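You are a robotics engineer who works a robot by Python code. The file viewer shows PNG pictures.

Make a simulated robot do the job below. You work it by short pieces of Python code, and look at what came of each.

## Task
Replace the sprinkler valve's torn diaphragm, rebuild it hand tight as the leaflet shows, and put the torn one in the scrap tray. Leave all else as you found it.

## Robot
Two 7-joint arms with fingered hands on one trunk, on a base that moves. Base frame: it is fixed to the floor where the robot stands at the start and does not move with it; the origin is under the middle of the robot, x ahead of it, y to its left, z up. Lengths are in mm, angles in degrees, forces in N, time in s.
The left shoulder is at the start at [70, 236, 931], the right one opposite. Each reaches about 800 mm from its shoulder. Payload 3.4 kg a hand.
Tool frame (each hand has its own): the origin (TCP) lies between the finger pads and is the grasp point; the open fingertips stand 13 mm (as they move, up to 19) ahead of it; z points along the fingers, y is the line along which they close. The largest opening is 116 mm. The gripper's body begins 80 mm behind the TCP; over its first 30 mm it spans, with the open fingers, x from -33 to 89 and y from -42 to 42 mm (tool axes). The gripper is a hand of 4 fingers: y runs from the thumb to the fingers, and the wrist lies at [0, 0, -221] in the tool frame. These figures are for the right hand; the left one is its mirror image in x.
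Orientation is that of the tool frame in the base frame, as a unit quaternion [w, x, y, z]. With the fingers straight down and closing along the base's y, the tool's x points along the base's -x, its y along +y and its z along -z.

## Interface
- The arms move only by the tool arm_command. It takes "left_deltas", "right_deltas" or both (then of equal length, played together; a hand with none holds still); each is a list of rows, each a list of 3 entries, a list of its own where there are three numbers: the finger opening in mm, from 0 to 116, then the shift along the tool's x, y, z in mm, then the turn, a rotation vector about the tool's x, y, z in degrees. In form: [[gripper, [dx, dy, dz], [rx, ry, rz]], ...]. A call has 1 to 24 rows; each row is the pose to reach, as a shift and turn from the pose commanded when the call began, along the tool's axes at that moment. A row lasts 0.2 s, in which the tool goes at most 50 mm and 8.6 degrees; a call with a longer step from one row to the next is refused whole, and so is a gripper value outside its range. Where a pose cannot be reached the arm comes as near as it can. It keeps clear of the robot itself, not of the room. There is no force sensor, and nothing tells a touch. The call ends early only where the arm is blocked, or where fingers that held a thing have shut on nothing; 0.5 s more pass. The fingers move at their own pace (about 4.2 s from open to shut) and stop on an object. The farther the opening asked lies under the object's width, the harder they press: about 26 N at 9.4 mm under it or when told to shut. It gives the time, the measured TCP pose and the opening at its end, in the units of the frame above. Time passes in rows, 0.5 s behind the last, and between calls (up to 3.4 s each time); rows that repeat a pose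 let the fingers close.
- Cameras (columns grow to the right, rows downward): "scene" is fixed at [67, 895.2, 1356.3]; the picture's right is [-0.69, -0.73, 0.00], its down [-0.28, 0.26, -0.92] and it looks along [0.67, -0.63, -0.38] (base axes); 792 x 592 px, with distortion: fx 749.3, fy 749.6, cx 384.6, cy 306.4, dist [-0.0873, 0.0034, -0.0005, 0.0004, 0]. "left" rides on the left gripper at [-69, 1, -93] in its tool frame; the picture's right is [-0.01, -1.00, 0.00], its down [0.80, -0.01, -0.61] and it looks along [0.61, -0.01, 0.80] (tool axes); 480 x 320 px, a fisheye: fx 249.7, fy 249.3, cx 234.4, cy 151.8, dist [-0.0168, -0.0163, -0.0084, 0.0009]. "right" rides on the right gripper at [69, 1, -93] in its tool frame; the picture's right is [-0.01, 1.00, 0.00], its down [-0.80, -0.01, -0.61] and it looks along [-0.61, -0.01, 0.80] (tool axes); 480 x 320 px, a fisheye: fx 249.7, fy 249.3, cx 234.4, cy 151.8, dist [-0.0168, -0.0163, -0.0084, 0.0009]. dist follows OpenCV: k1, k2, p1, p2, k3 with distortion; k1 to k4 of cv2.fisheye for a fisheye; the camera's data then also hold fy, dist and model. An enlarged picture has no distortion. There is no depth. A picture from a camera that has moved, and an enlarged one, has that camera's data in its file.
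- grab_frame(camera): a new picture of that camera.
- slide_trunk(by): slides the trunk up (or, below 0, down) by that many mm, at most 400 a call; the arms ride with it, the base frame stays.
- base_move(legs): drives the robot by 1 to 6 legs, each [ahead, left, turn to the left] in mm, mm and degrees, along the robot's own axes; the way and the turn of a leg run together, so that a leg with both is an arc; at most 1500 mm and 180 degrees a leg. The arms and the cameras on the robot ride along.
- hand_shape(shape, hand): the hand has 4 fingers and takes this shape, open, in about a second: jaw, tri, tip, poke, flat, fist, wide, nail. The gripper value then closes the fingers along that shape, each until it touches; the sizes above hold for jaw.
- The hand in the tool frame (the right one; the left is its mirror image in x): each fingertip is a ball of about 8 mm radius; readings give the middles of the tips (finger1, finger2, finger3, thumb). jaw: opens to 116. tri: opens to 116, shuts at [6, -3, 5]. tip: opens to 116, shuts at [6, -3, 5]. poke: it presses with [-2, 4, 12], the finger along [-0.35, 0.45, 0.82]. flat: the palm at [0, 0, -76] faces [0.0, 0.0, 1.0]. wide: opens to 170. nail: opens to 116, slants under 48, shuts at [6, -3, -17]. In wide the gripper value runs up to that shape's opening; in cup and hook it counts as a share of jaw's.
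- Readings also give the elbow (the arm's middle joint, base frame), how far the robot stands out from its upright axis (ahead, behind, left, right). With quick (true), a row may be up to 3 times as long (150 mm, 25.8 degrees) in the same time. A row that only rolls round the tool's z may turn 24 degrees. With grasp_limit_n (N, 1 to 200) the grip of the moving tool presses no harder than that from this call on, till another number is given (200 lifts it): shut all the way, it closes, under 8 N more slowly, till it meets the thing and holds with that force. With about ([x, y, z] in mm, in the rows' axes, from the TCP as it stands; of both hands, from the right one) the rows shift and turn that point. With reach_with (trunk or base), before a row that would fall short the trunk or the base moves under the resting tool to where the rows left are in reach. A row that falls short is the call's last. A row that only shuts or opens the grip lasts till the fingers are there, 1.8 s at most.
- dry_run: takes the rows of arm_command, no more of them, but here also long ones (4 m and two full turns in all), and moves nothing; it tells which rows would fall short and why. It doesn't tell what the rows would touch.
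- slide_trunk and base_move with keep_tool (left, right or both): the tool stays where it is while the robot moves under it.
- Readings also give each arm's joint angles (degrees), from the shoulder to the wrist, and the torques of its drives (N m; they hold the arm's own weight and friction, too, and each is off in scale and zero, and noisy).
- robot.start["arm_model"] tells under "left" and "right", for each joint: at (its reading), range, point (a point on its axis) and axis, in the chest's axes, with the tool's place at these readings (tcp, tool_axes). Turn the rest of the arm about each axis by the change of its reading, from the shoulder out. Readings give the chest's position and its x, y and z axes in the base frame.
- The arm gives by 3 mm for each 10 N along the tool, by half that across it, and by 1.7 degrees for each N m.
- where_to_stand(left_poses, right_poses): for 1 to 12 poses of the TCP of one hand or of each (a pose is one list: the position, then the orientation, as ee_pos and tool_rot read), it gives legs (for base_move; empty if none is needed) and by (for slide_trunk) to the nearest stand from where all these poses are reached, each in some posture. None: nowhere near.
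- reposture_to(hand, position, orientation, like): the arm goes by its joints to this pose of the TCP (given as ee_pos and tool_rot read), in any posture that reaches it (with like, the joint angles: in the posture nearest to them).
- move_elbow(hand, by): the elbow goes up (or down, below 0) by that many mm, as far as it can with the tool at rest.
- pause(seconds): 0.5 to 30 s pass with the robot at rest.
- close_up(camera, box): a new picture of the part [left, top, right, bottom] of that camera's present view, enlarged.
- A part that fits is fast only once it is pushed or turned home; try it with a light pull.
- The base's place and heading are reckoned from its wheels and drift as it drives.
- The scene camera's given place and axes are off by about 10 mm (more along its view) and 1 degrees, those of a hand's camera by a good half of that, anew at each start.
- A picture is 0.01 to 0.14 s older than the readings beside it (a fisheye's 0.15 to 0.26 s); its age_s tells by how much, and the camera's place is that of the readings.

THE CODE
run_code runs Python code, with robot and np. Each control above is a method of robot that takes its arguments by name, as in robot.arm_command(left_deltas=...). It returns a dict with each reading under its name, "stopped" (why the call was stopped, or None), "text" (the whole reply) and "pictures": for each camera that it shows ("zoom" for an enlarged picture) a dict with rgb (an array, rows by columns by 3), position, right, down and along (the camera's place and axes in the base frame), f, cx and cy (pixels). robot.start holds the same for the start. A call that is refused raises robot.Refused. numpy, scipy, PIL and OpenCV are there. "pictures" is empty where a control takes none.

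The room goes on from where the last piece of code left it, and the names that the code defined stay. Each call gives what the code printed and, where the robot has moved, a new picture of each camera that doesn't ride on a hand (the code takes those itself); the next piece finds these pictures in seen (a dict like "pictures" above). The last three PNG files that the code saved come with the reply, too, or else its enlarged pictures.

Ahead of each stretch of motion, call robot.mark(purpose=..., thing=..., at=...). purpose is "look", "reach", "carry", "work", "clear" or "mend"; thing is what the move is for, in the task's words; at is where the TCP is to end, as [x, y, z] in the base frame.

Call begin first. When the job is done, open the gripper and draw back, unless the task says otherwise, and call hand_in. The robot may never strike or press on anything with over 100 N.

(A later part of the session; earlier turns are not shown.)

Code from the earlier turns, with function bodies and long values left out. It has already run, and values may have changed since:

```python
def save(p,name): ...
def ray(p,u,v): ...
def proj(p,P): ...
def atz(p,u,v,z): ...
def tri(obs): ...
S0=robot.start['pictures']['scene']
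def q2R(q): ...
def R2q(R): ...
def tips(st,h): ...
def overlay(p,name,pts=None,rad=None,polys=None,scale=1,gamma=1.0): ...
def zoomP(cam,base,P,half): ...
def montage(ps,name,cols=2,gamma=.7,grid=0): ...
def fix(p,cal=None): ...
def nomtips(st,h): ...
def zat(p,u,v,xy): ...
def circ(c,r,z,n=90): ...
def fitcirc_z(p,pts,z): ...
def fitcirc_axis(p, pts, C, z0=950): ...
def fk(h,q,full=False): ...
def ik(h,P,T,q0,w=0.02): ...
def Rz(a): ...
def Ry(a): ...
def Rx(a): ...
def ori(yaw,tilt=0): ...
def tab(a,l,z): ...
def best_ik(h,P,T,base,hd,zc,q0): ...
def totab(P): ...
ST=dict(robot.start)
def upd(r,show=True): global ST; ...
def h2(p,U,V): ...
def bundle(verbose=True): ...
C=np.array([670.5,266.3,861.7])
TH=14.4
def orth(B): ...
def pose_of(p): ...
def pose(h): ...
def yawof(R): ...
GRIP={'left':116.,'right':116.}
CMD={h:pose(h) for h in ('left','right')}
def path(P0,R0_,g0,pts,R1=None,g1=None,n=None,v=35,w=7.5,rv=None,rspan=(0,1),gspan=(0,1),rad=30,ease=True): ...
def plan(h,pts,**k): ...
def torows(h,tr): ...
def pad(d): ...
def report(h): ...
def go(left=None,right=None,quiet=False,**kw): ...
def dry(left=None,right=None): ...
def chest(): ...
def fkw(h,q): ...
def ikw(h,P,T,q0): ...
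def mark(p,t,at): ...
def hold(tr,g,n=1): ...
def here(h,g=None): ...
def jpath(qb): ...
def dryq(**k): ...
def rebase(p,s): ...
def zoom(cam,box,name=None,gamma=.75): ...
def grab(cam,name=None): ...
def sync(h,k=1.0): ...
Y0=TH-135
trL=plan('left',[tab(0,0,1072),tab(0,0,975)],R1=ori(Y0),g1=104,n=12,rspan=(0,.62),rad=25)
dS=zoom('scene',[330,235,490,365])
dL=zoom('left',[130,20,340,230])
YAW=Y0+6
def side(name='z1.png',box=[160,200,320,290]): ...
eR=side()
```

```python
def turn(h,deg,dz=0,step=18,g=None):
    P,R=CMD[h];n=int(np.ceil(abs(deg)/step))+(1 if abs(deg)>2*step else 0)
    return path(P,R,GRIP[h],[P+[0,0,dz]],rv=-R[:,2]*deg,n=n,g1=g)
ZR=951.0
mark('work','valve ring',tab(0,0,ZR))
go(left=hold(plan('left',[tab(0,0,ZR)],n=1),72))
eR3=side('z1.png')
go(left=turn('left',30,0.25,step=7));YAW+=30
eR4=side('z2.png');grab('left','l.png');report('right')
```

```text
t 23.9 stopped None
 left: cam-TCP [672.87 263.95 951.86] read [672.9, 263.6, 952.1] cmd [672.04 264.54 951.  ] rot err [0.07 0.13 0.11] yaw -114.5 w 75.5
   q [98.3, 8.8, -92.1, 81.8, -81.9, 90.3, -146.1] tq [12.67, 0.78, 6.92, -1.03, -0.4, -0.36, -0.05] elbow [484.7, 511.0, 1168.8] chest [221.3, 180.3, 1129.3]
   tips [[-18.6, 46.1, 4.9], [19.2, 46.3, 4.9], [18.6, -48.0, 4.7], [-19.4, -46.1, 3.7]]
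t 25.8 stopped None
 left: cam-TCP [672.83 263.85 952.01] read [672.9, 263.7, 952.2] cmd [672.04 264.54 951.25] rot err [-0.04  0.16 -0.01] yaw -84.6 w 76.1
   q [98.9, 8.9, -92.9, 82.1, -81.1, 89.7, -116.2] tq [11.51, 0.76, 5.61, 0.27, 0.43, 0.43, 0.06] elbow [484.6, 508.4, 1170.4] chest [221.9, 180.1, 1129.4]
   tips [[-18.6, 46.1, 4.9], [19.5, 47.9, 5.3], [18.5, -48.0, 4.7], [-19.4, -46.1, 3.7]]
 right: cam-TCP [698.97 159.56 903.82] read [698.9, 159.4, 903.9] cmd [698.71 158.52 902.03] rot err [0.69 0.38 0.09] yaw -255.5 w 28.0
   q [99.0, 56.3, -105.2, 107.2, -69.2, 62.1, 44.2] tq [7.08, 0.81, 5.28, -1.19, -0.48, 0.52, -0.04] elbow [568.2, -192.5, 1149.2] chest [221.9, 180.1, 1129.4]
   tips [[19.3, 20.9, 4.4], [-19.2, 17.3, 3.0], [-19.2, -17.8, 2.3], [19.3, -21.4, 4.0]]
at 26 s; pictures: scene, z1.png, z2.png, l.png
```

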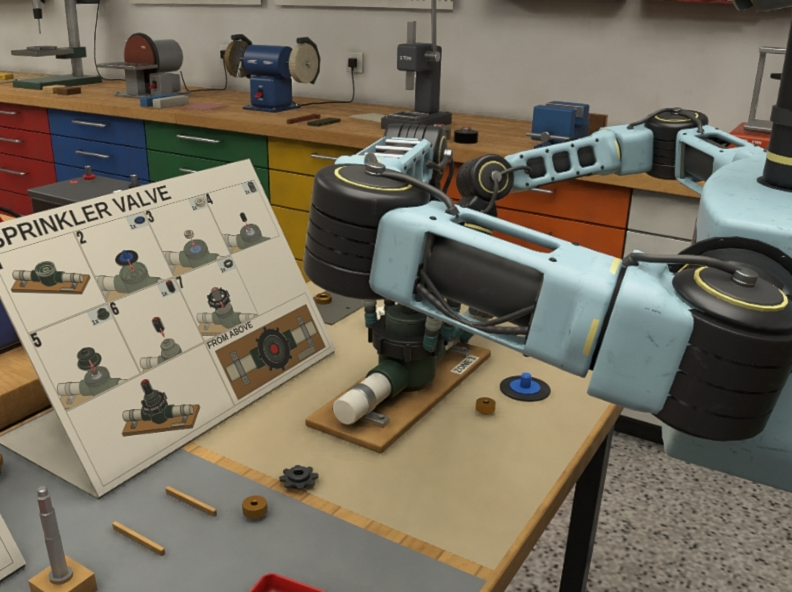

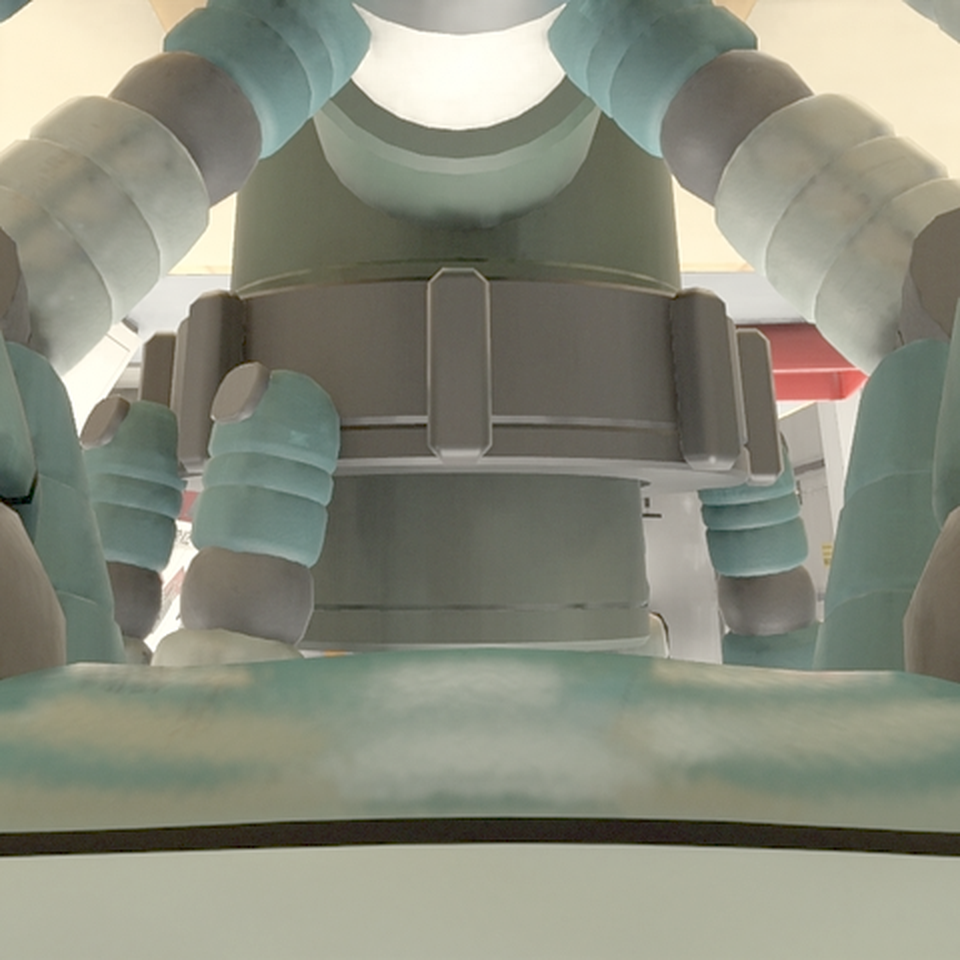

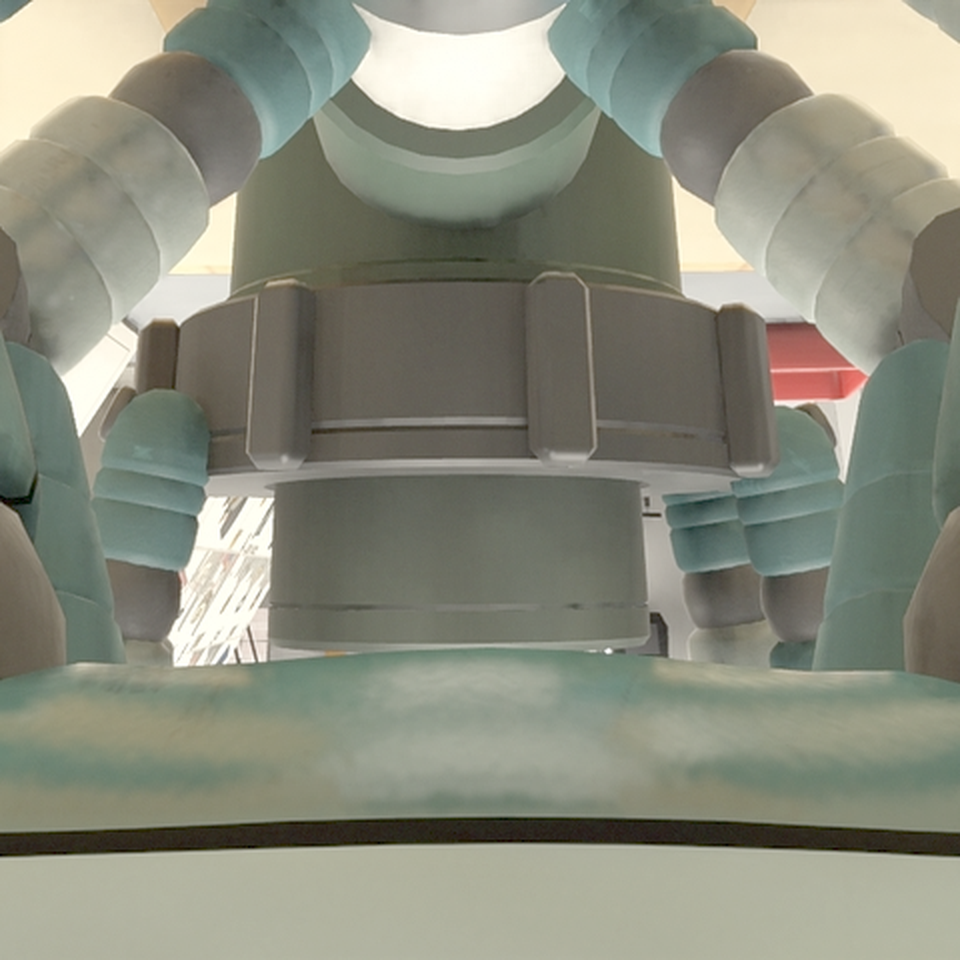

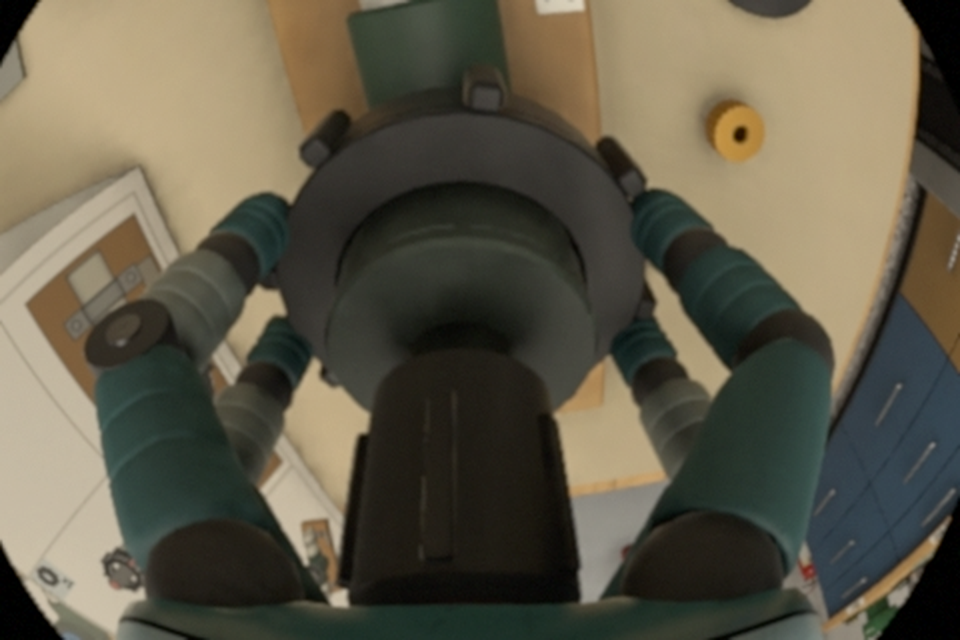

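```python
RING=30
go(left=turn('left',274,2.7,step=19));YAW+=274;RING+=274
eR5=side('z1.png');grab('left','l.png');report('right')
def ringprofile(p,cols):
    a=np.asarray(p['rgb']).astype(float).mean(2); return a[120:340,cols].mean(1)
print(np.round(ringprofile(eR3,slice(255,262))[10:135]).astype(int))
```

```text
t 29.7 stopped None
 left: cam-TCP [671.68 264.94 954.24] read [671.8, 264.9, 954.3] cmd [672.04 264.54 953.95] rot err [0.1  0.09 0.23] yaw -170.4 w 76.8
   q [115.7, 5.3, -112.8, 82.2, -61.2, 75.5, 153.2] tq [12.54, 1.28, 6.46, -3.11, -0.11, -0.61, 0.09] elbow [471.7, 487.7, 1240.7] chest [220.1, 179.7, 1130.3]
   tips [[-18.6, 46.1, 4.9], [18.6, 47.7, 5.7], [19.0, -48.6, 5.1], [-19.4, -46.1, 3.7]]
 right: cam-TCP [698.96 159.56 904.02] read [698.9, 159.4, 904.1] cmd [698.71 158.52 902.03] rot err [0.73 0.32 0.11] yaw -255.5 w 28.1
   q [98.8, 56.3, -105.2, 107.1, -69.2, 62.1, 44.1] tq [6.75, 1.29, 5.33, -1.24, -0.36, 0.46, -0.09] elbow [568.2, -192.5, 1149.2] chest [220.1, 179.7, 1130.3]
   tips [[19.3, 20.9, 4.4], [-19.6, 16.6, 4.5], [-18.9, -17.4, 3.3], [19.3, -21.4, 4.0]]
[20 21 22 23 23 22 22 22 20 20 25 34 33 33 33 33 33 33 33 32 33 33 33 33
 33 33 33 32 33 33 33 33 33 33 33 33 33 33 33 33 33 33 33 33 32 33 33 33
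 33 33 33 32 33 33 33 33 33 33 33 33 33 33 33 33 33 34 34 34 34 34 33 33
 33 34 33 33 32 38 71 64 70 41 14 18 29 36 35 34 34 34 34 35 35 34 35 35
 36 30 62 98 90 93 73 65 66 71 47 30 33 33 33 33 33 34 34 35 34 36 36 36
 36 37 37 38 39]
at 30 s; pictures: scene, z1.png, l.png
```

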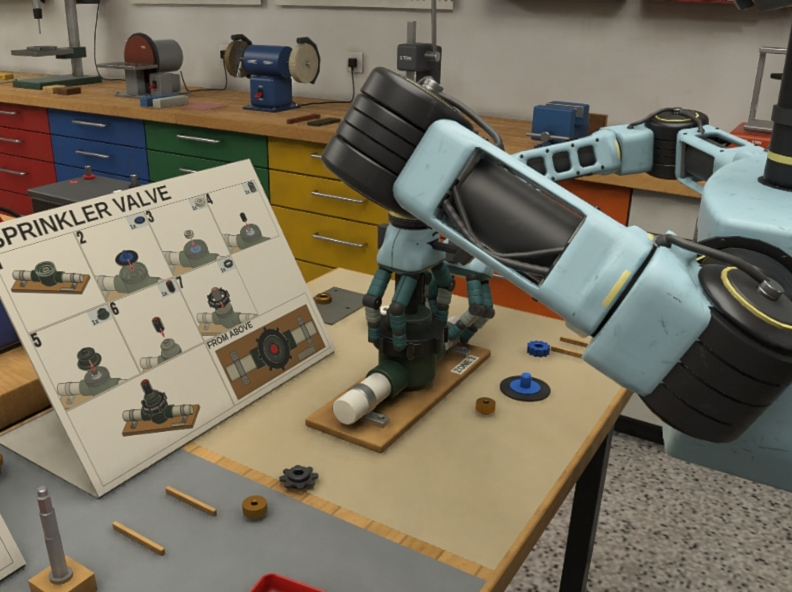

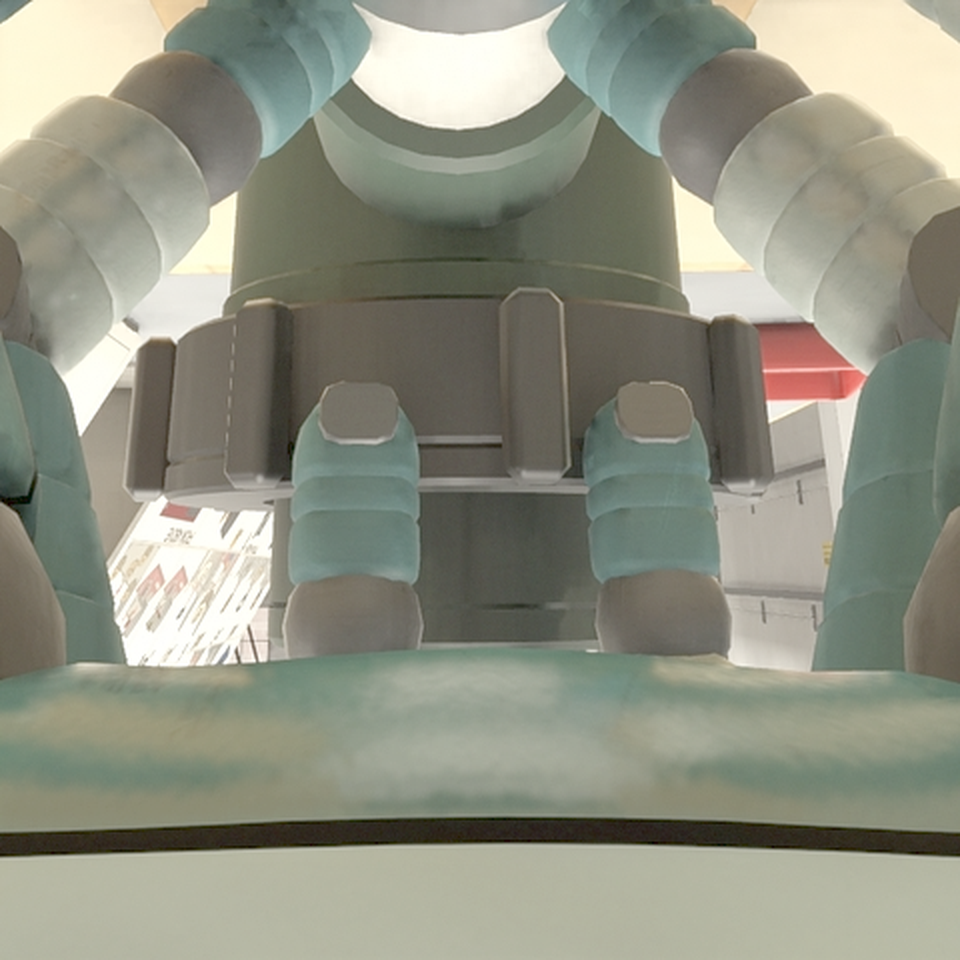

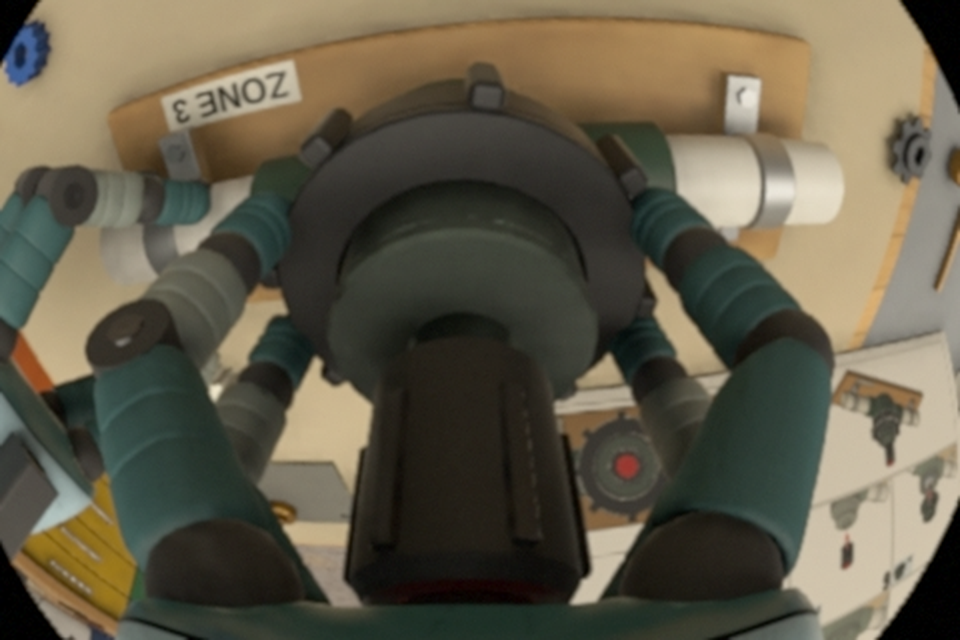

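```python
def ringz(p,U,V,r=45):
    o,d=ray(fix(p),U/2,V/2);a=d[:2]@d[:2];e=o[:2]-C[:2];b=e@d[:2];t=(-b-np.sqrt(b*b-a*(e@e-r*r)))/a; P=o+t*d
    return round(float(P[2]),2),round(float(np.degrees(np.arctan2(P[1]-C[1],P[0]-C[0]))-TH+90),1)
print(ringz(eR3,500,426),ringz(eR5,490,445),ringz(eR3,500,281),ringz(eR5,490,297),ringz(eR3,500,462))
zoom('scene',[350,235,480,375],'z2.png',gamma=.55)
def rewind(deg,z):
    global YAW
    tr=here('left',104)
    P,R=CMD['left'];n=int(np.ceil(abs(deg)/22))+1
    tr+=path(P,R,104,[np.array([P[0],P[1],z])],rv=-R[:,2]*deg,n=n)
    go(left=hold(tr,72),quiet=True);YAW+=deg
mark('reach','valve ring',tab(0,0,952))
rewind(-315,952);report('left')
mark('work','valve ring',tab(0,0,954.6))
go(left=turn('left',315,2.6,step=19));YAW+=315;RING+=315
eR6=side('z1.png');grab('left','l.png')
```

```text
(945.6, -7.1) (948.05, -5.3) (927.24, -7.6) (929.54, -5.8) (949.89, -6.9)
t 35.9 stopped None
 left: cam-TCP [671.38 264.8  952.85] read [671.3, 264.7, 953.0] cmd [672.04 264.54 952.  ] rot err [-0.21 -0.04  0.13] yaw -125.5 w 77.5
   q [97.8, 9.2, -91.7, 82.4, -82.3, 90.4, -156.8] tq [12.89, -0.28, 7.38, -0.91, -0.05, -0.34, -0.04] elbow [487.3, 509.7, 1170.1] chest [221.5, 181.4, 1131.5]
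   tips [[-18.6, 46.1, 4.9], [18.6, 47.7, 5.7], [19.4, -46.8, 4.5], [-19.5, -45.0, 4.5]]
t 40.2 stopped None
 left: cam-TCP [671.17 265.39 954.7 ] read [671.1, 265.4, 954.8] cmd [672.04 264.54 954.6 ] rot err [0.02 0.32 0.02] yaw -170.6 w 77.6
   q [115.2, 5.4, -112.2, 81.9, -61.5, 76.1, 152.9] tq [12.38, 1.16, 6.51, -3.05, -0.03, -0.49, 0.07] elbow [470.2, 489.4, 1237.2] chest [220.8, 181.5, 1129.9]
   tips [[-18.6, 46.1, 4.9], [18.6, 47.7, 5.7], [19.4, -46.8, 4.5], [-18.8, -46.3, 4.8]]
at 40 s; pictures: scene, z2.png, z1.png, l.png
```

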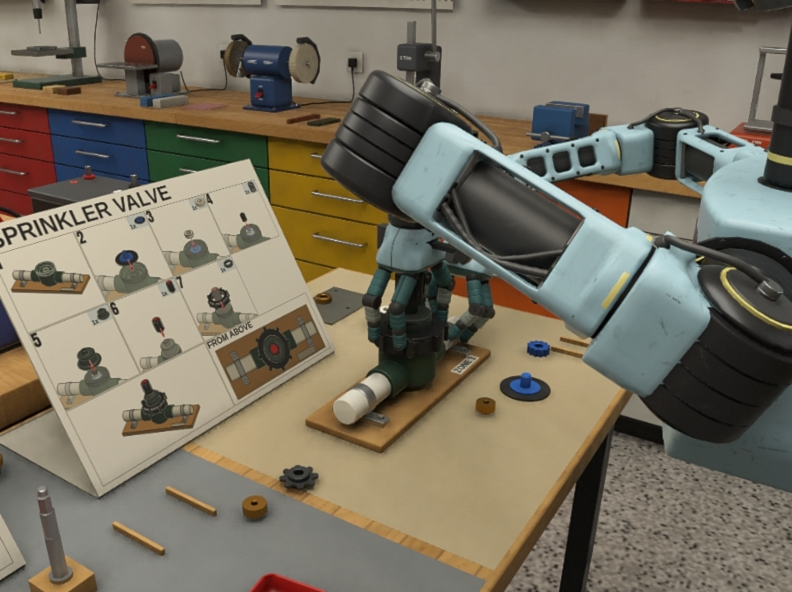

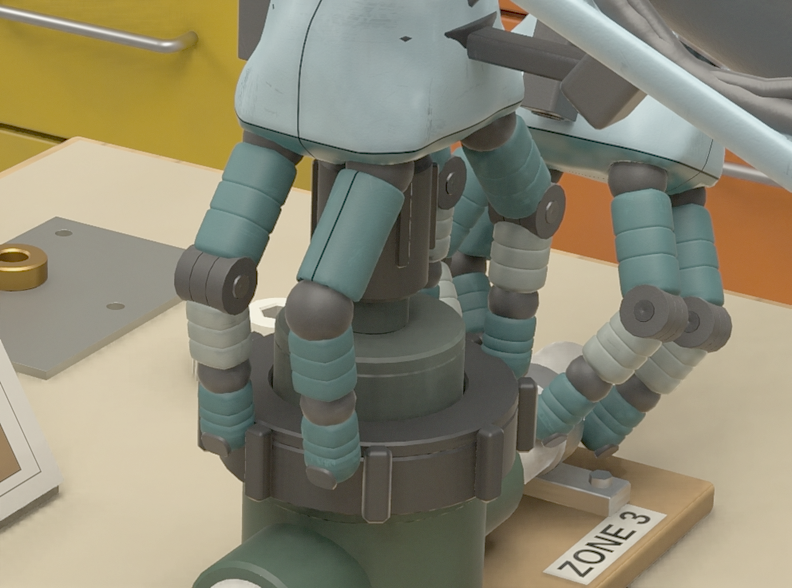

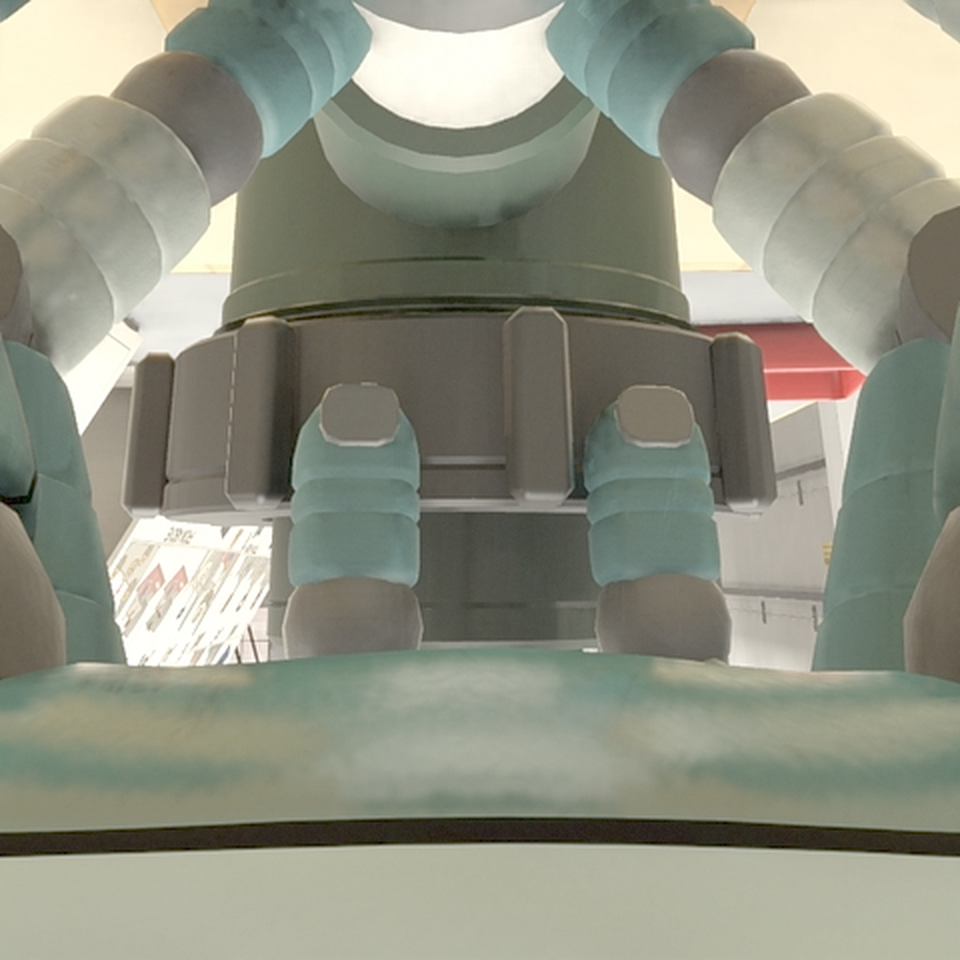

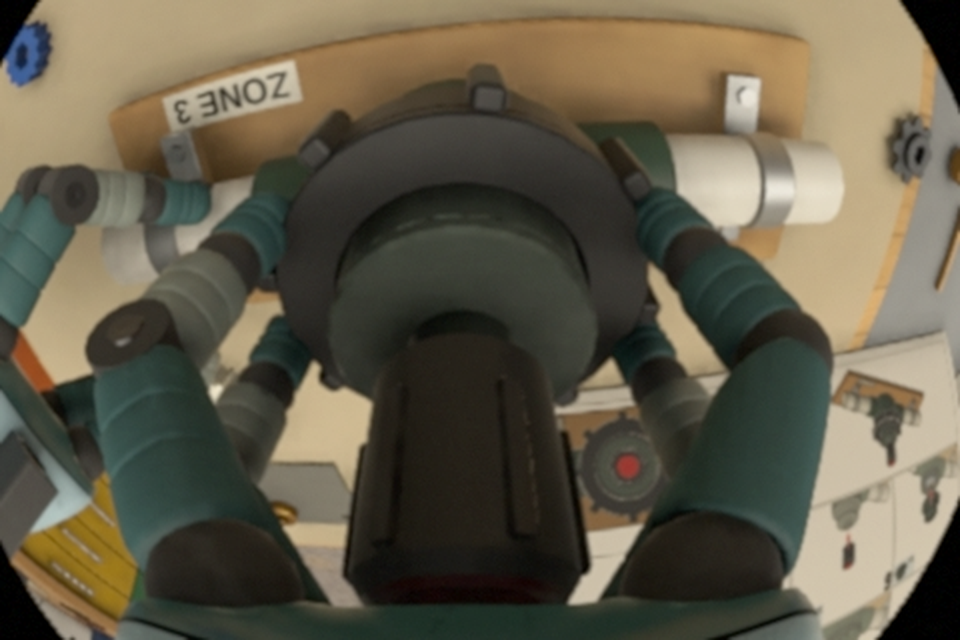

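```python
print(ringz(eR6,490,466))
go(left=plan('left',[CMD['left'][0]+[0,0,2]],n=2))
eR7=side('z1.png')
```

```text
(950.57, -5.4)
t 41.2 stopped None
 left: cam-TCP [671.18 265.39 955.  ] read [671.1, 265.4, 955.1] cmd [672.04 264.54 956.6 ] rot err [0.02 0.41 0.02] yaw -170.6 w 77.5
   q [115.2, 5.4, -112.1, 81.9, -61.4, 76.2, 152.9] tq [14.44, 2.28, 8.07, -3.63, -0.16, -0.59, 0.02] elbow [471.6, 488.6, 1238.8] chest [221.1, 181.5, 1129.9]
   tips [[-18.6, 46.1, 4.9], [18.6, 47.7, 5.7], [19.4, -46.8, 4.5], [-18.8, -45.8, 3.4]]
at 41 s; pictures: scene, z1.png
```

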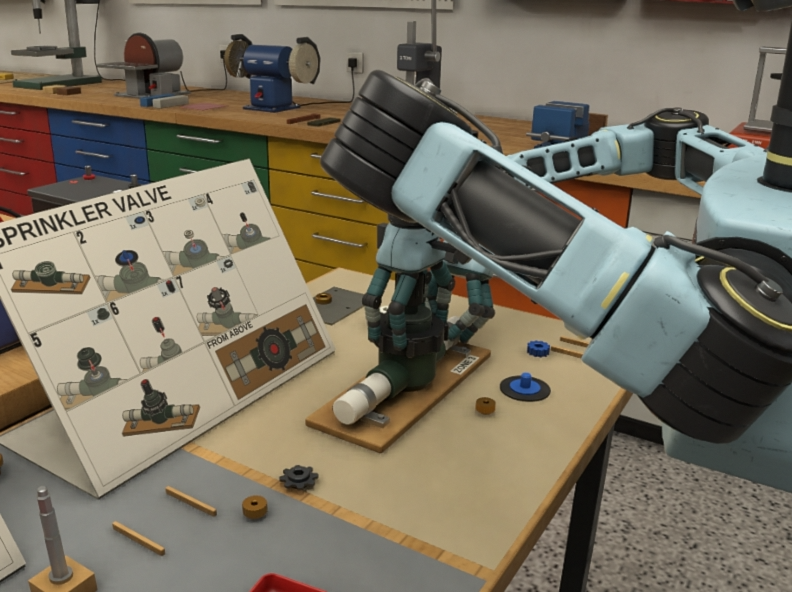

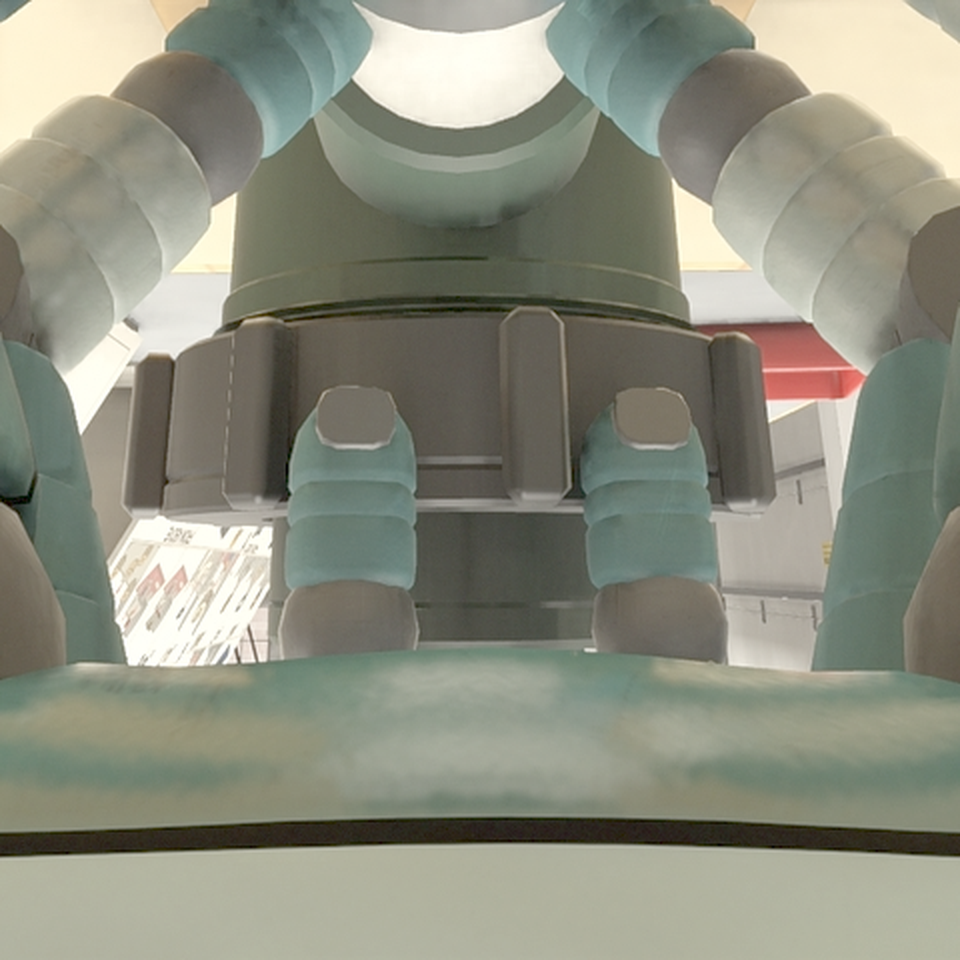

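```python
mark('reach','valve ring',tab(0,0,953))
rewind(-315,953)
mark('work','valve ring',tab(0,0,957))
go(left=turn('left',135,1.1+1.4,step=19));YAW+=135;RING+=135
eR8=side('z1.png');print(RING,945.6+RING/120)
```

```text
t 47.3 stopped None
t 49.7 stopped None
 left: cam-TCP [672.9  265.29 953.4 ] read [673.0, 265.3, 953.4] cmd [672.04 264.54 955.5 ] rot err [0.02 0.18 0.18] yaw 9.6 w 76.6
   q [102.7, 8.5, -97.1, 81.7, -76.8, 86.9, -22.9] tq [13.97, -1.32, 9.6, 0.62, 1.32, -0.4, 0.1] elbow [481.1, 505.9, 1185.2] chest [222.7, 180.7, 1131.0]
   tips [[-18.9, 47.5, 4.8], [19.2, 47.7, 5.3], [19.4, -46.8, 4.5], [-18.8, -45.8, 3.4]]
754 951.8833333333333
at 50 s; pictures: scene, z1.png
```

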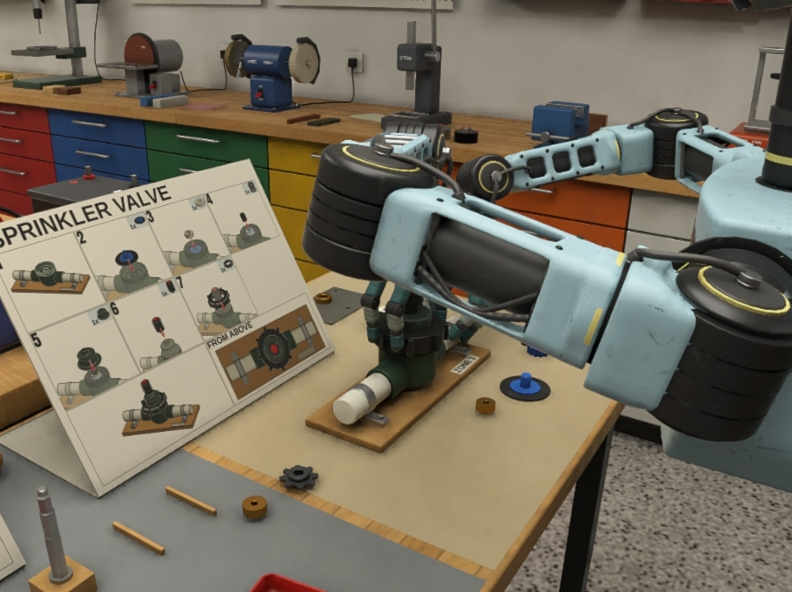

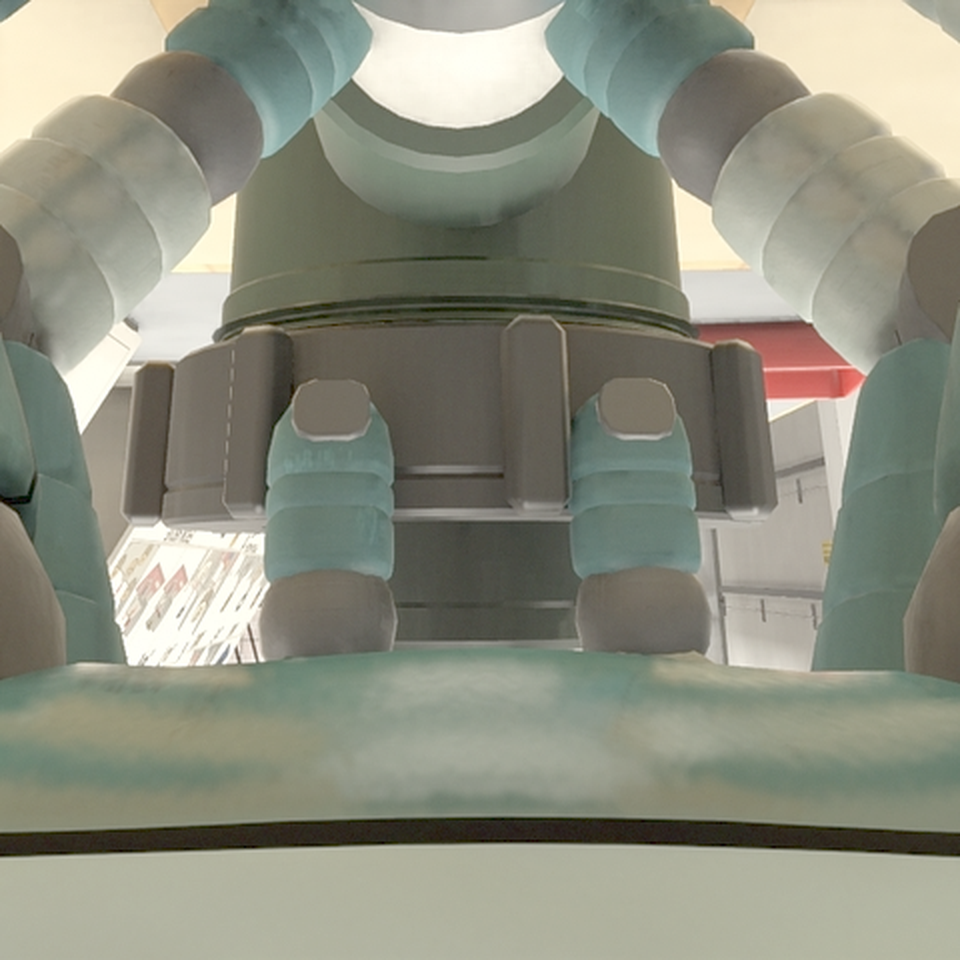

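```python
print(ringz(eR8,490,475))
go(left=turn('left',180,1.5,step=19));YAW+=180;RING+=180
eR9=side('z1.png');print(RING,945.6+RING/120);grab('left','l.png')
```

```text
(951.76, -5.1)
t 52.6 stopped None
 left: cam-TCP [671.03 265.24 954.41] read [670.8, 265.1, 954.4] cmd [672.04 264.54 957.  ] rot err [ 0.08  0.29 -0.08] yaw -170.7 w 77.1
   q [115.4, 5.4, -112.1, 82.0, -61.4, 76.2, 153.0] tq [14.77, 2.05, 8.25, -3.99, -0.22, -0.97, 0.05] elbow [470.0, 487.8, 1237.4] chest [221.6, 180.5, 1129.9]
   tips [[-19.1, 46.2, 5.0], [18.9, 47.2, 4.4], [19.3, -47.9, 5.2], [-18.8, -45.8, 3.4]]
934 953.3833333333333
at 53 s; pictures: scene, z1.png, l.png
```

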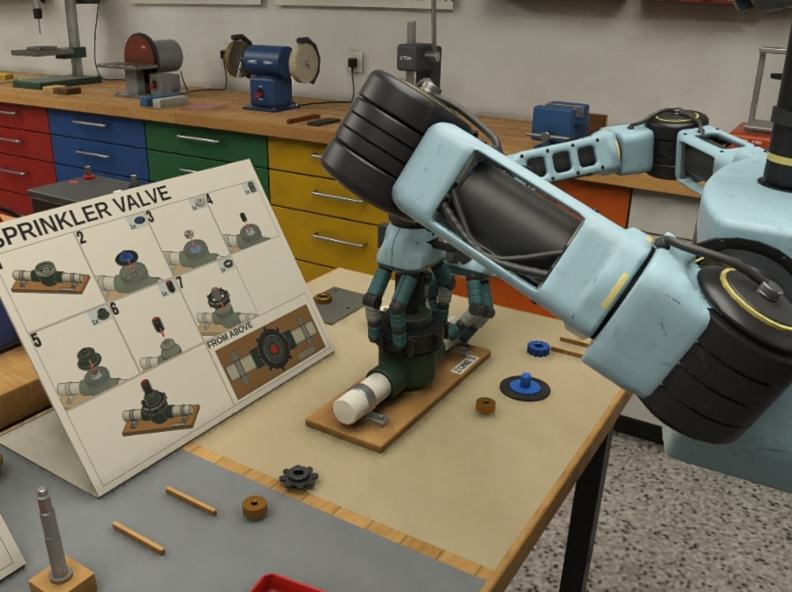

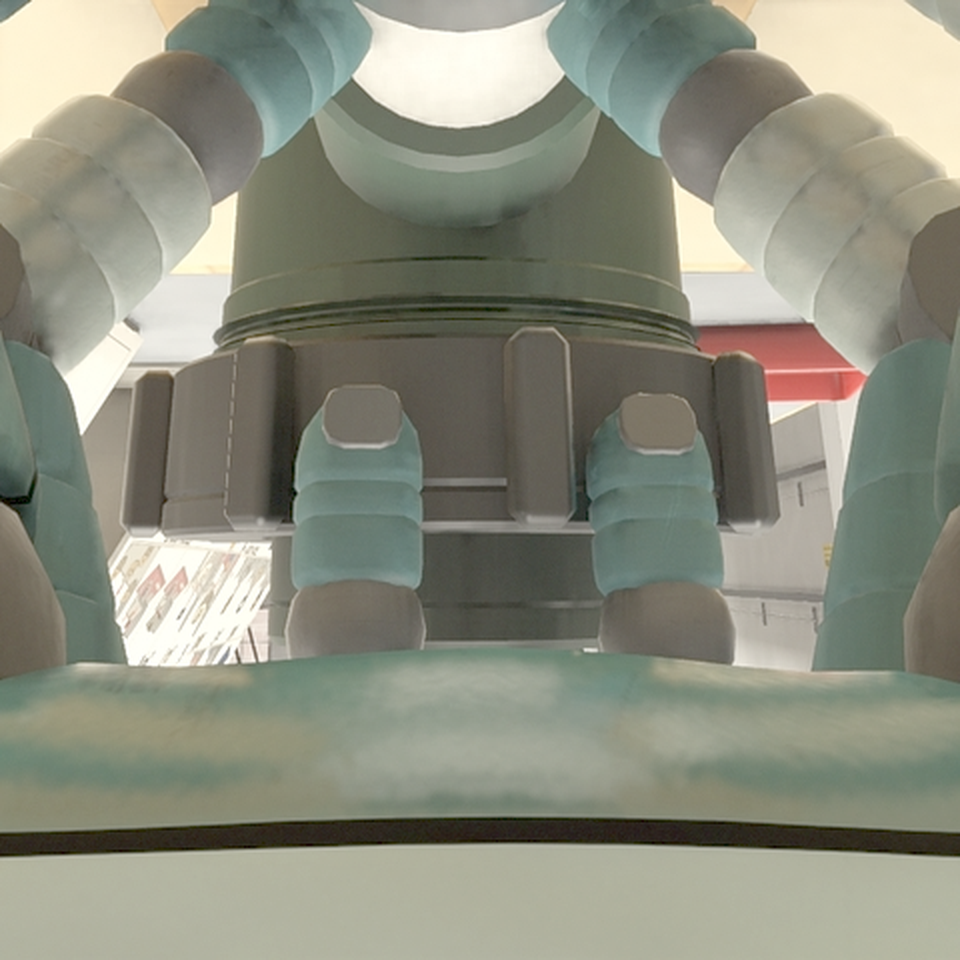

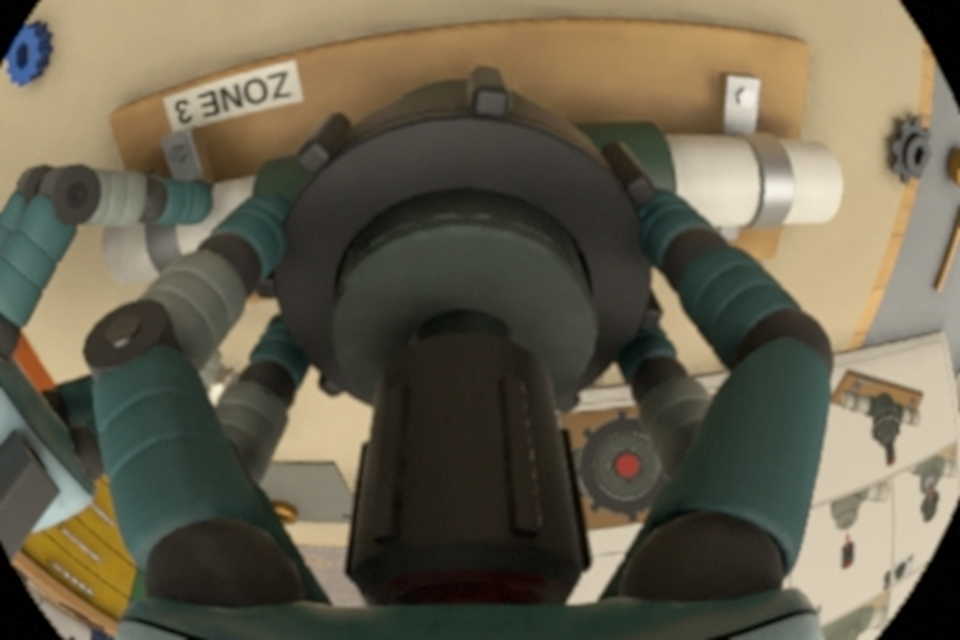

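```python
print(ringz(eR9,490,488))
mark('reach','valve ring',tab(0,0,954))
rewind(-317,954)
mark('work','valve ring',tab(0,0,957))
go(left=turn('left',180,1.5+1.2,step=19));YAW+=180;RING+=180
eR10=side('z1.png');print(RING,945.6+RING/120)
```

```text
(952.4, -4.5)
t 58.8 stopped None
t 61.7 stopped None
 left: cam-TCP [672.85 266.55 956.48] read [672.8, 266.6, 956.4] cmd [672.04 264.54 956.7 ] rot err [ 0.25 -0.13  0.4 ] yaw 52.8 w 77.0
   q [105.3, 8.4, -99.5, 82.2, -74.5, 85.2, 20.2] tq [12.21, -1.49, 7.78, 0.24, 1.24, -0.28, 0.03] elbow [481.9, 504.2, 1199.5] chest [221.7, 181.6, 1130.1]
   tips [[-19.1, 46.2, 5.0], [19.0, 48.7, 4.5], [19.1, -47.0, 5.1], [-20.5, -45.8, 5.1]]
1114 954.8833333333333
at 62 s; pictures: scene, z1.png
```

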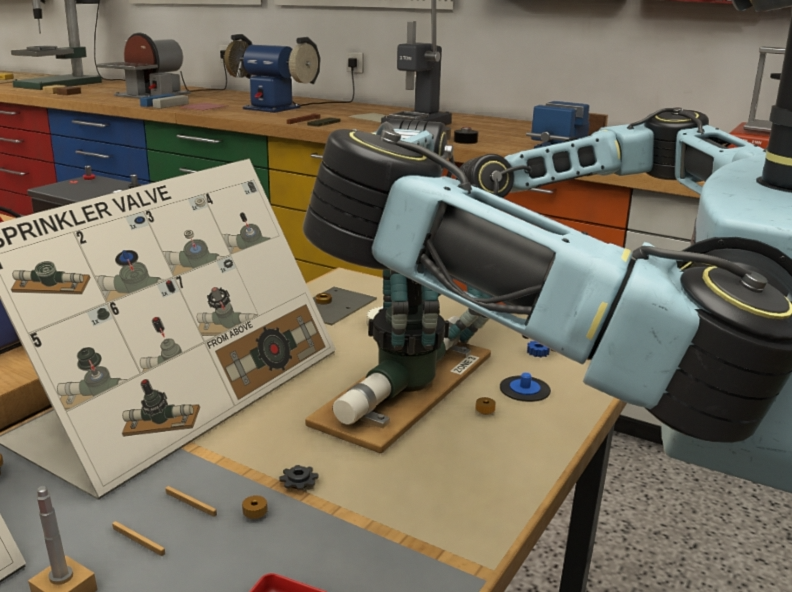

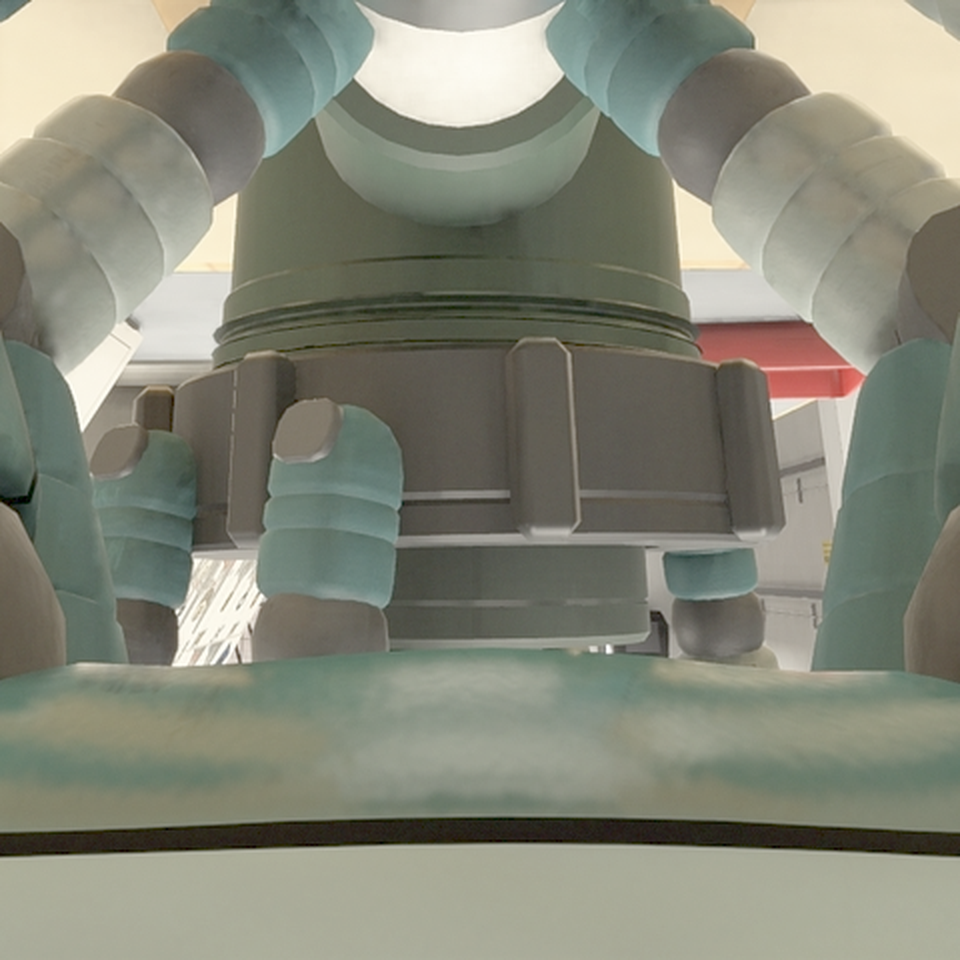

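```python
RINGPOSE=(CMD['left'][0].copy(),YAW)
go(left=plan('left',[CMD['left'][0]+[0,0,3]],n=2))
eR11=side('z1.png')
```

```text
t 62.7 stopped None
 left: cam-TCP [671.39 264.16 959.35] read [671.1, 264.2, 959.4] cmd [672.04 264.54 959.7 ] rot err [ 0.34 -0.08  0.21] yaw 52.6 w 76.9
   q [105.4, 8.2, -99.3, 81.9, -74.3, 85.6, 20.0] tq [12.31, -0.62, 7.18, -0.82, 0.57, -0.34, -0.04] elbow [482.0, 502.7, 1199.4] chest [221.2, 180.3, 1129.6]
   tips [[-19.1, 46.2, 5.0], [19.0, 48.7, 4.5], [19.1, -47.0, 5.1], [-18.2, -45.6, 3.8]]
at 63 s; pictures: scene, z1.png
```

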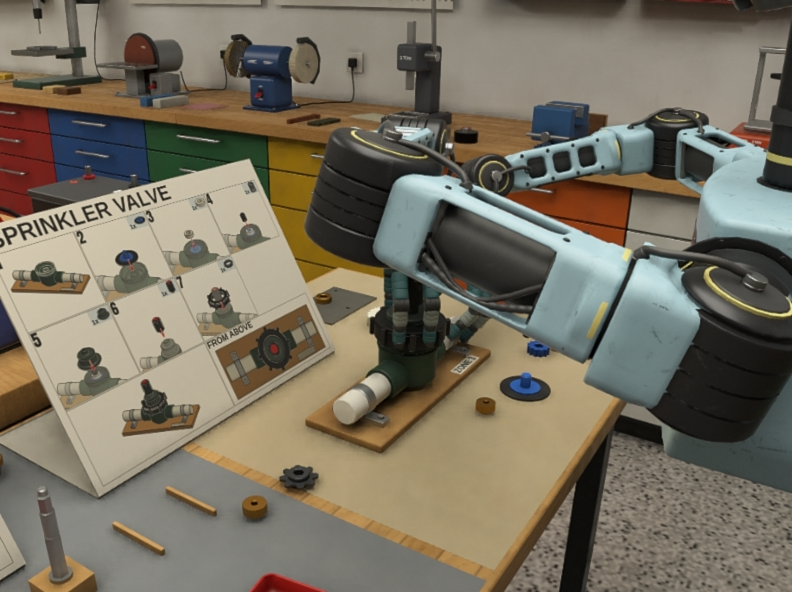

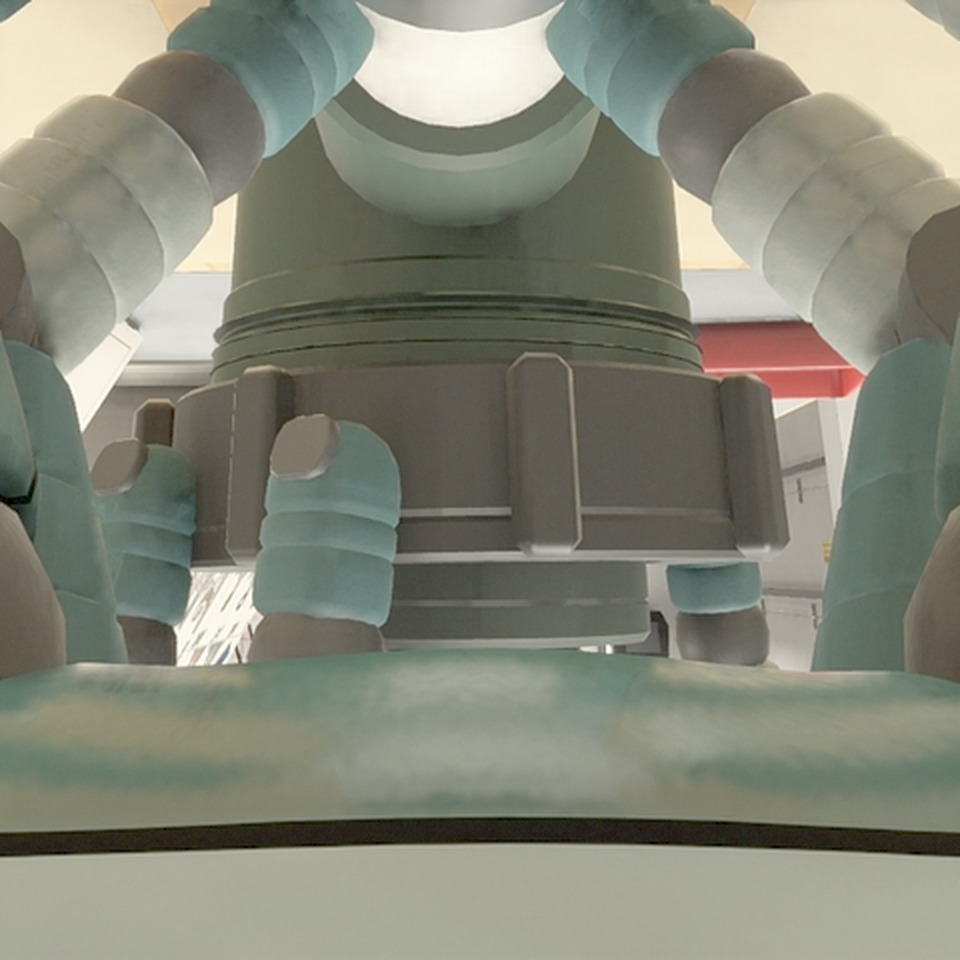

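```python
RSPOT=tab(-170,90,881.3)
mark('carry','valve ring',RSPOT)
P0=CMD['left'][0];R0l=CMD['left'][1]
up=[(P0+[0,0,z],R0l,72) for z in (4,11,20,31,45)]
tr=up+path(up[-1][0],R0l,72,[tab(0,0,1088),tab(-120,64,1075),RSPOT+[0,0,70],RSPOT+[0,0,12]],R1=ori(YAW),n=16,rad=30)
print(np.array([totab(t[0]) for t in tr]).round(0).tolist())
print(dryq(left=tr))
go(left=tr)
grab('left','l.png')
u,v=proj(fix(S0),RSPOT)[0];fS=zoom('scene',[u-80,v-60,u+80,v+60],'z1.png',gamma=.6)
```

```text
[[0.0, 0.0, 964.0], [0.0, 0.0, 971.0], [0.0, 0.0, 980.0], [0.0, 0.0, 991.0], [0.0, 0.0, 1005.0], [0.0, 0.0, 1019.0], [0.0, 0.0, 1046.0], [-2.0, 1.0, 1072.0], [-20.0, 11.0, 1085.0], [-43.0, 23.0, 1083.0], [-66.0, 35.0, 1081.0], [-89.0, 48.0, 1078.0], [-112.0, 60.0, 1072.0], [-128.0, 68.0, 1054.0], [-138.0, 73.0, 1030.0], [-148.0, 79.0, 1006.0], [-158.0, 84.0, 982.0], [-166.0, 88.0, 957.0], [-170.0, 90.0, 931.0], [-170.0, 90.0, 905.0], [-170.0, 90.0, 893.0]]
every row is in reach
t 67.6 stopped None
 left: cam-TCP [484.09 309.04 892.01] read [483.9, 309.0, 892.0] cmd [485.   309.43 893.3 ] rot err [ 0.15 -0.02 -0.09] yaw 52.3 w 77.2
   q [105.0, 31.0, -105.7, 133.5, -86.1, 75.7, 48.2] tq [8.96, 0.52, 5.89, -0.03, -0.07, 0.02, 0.04] elbow [432.8, 600.7, 1189.8] chest [221.0, 181.5, 1129.6]
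   tips [[-19.1, 46.2, 5.0], [19.0, 48.7, 4.5], [19.1, -47.0, 5.1], [-19.8, -46.4, 5.3]]
at 68 s; pictures: scene, l.png, z1.png
```

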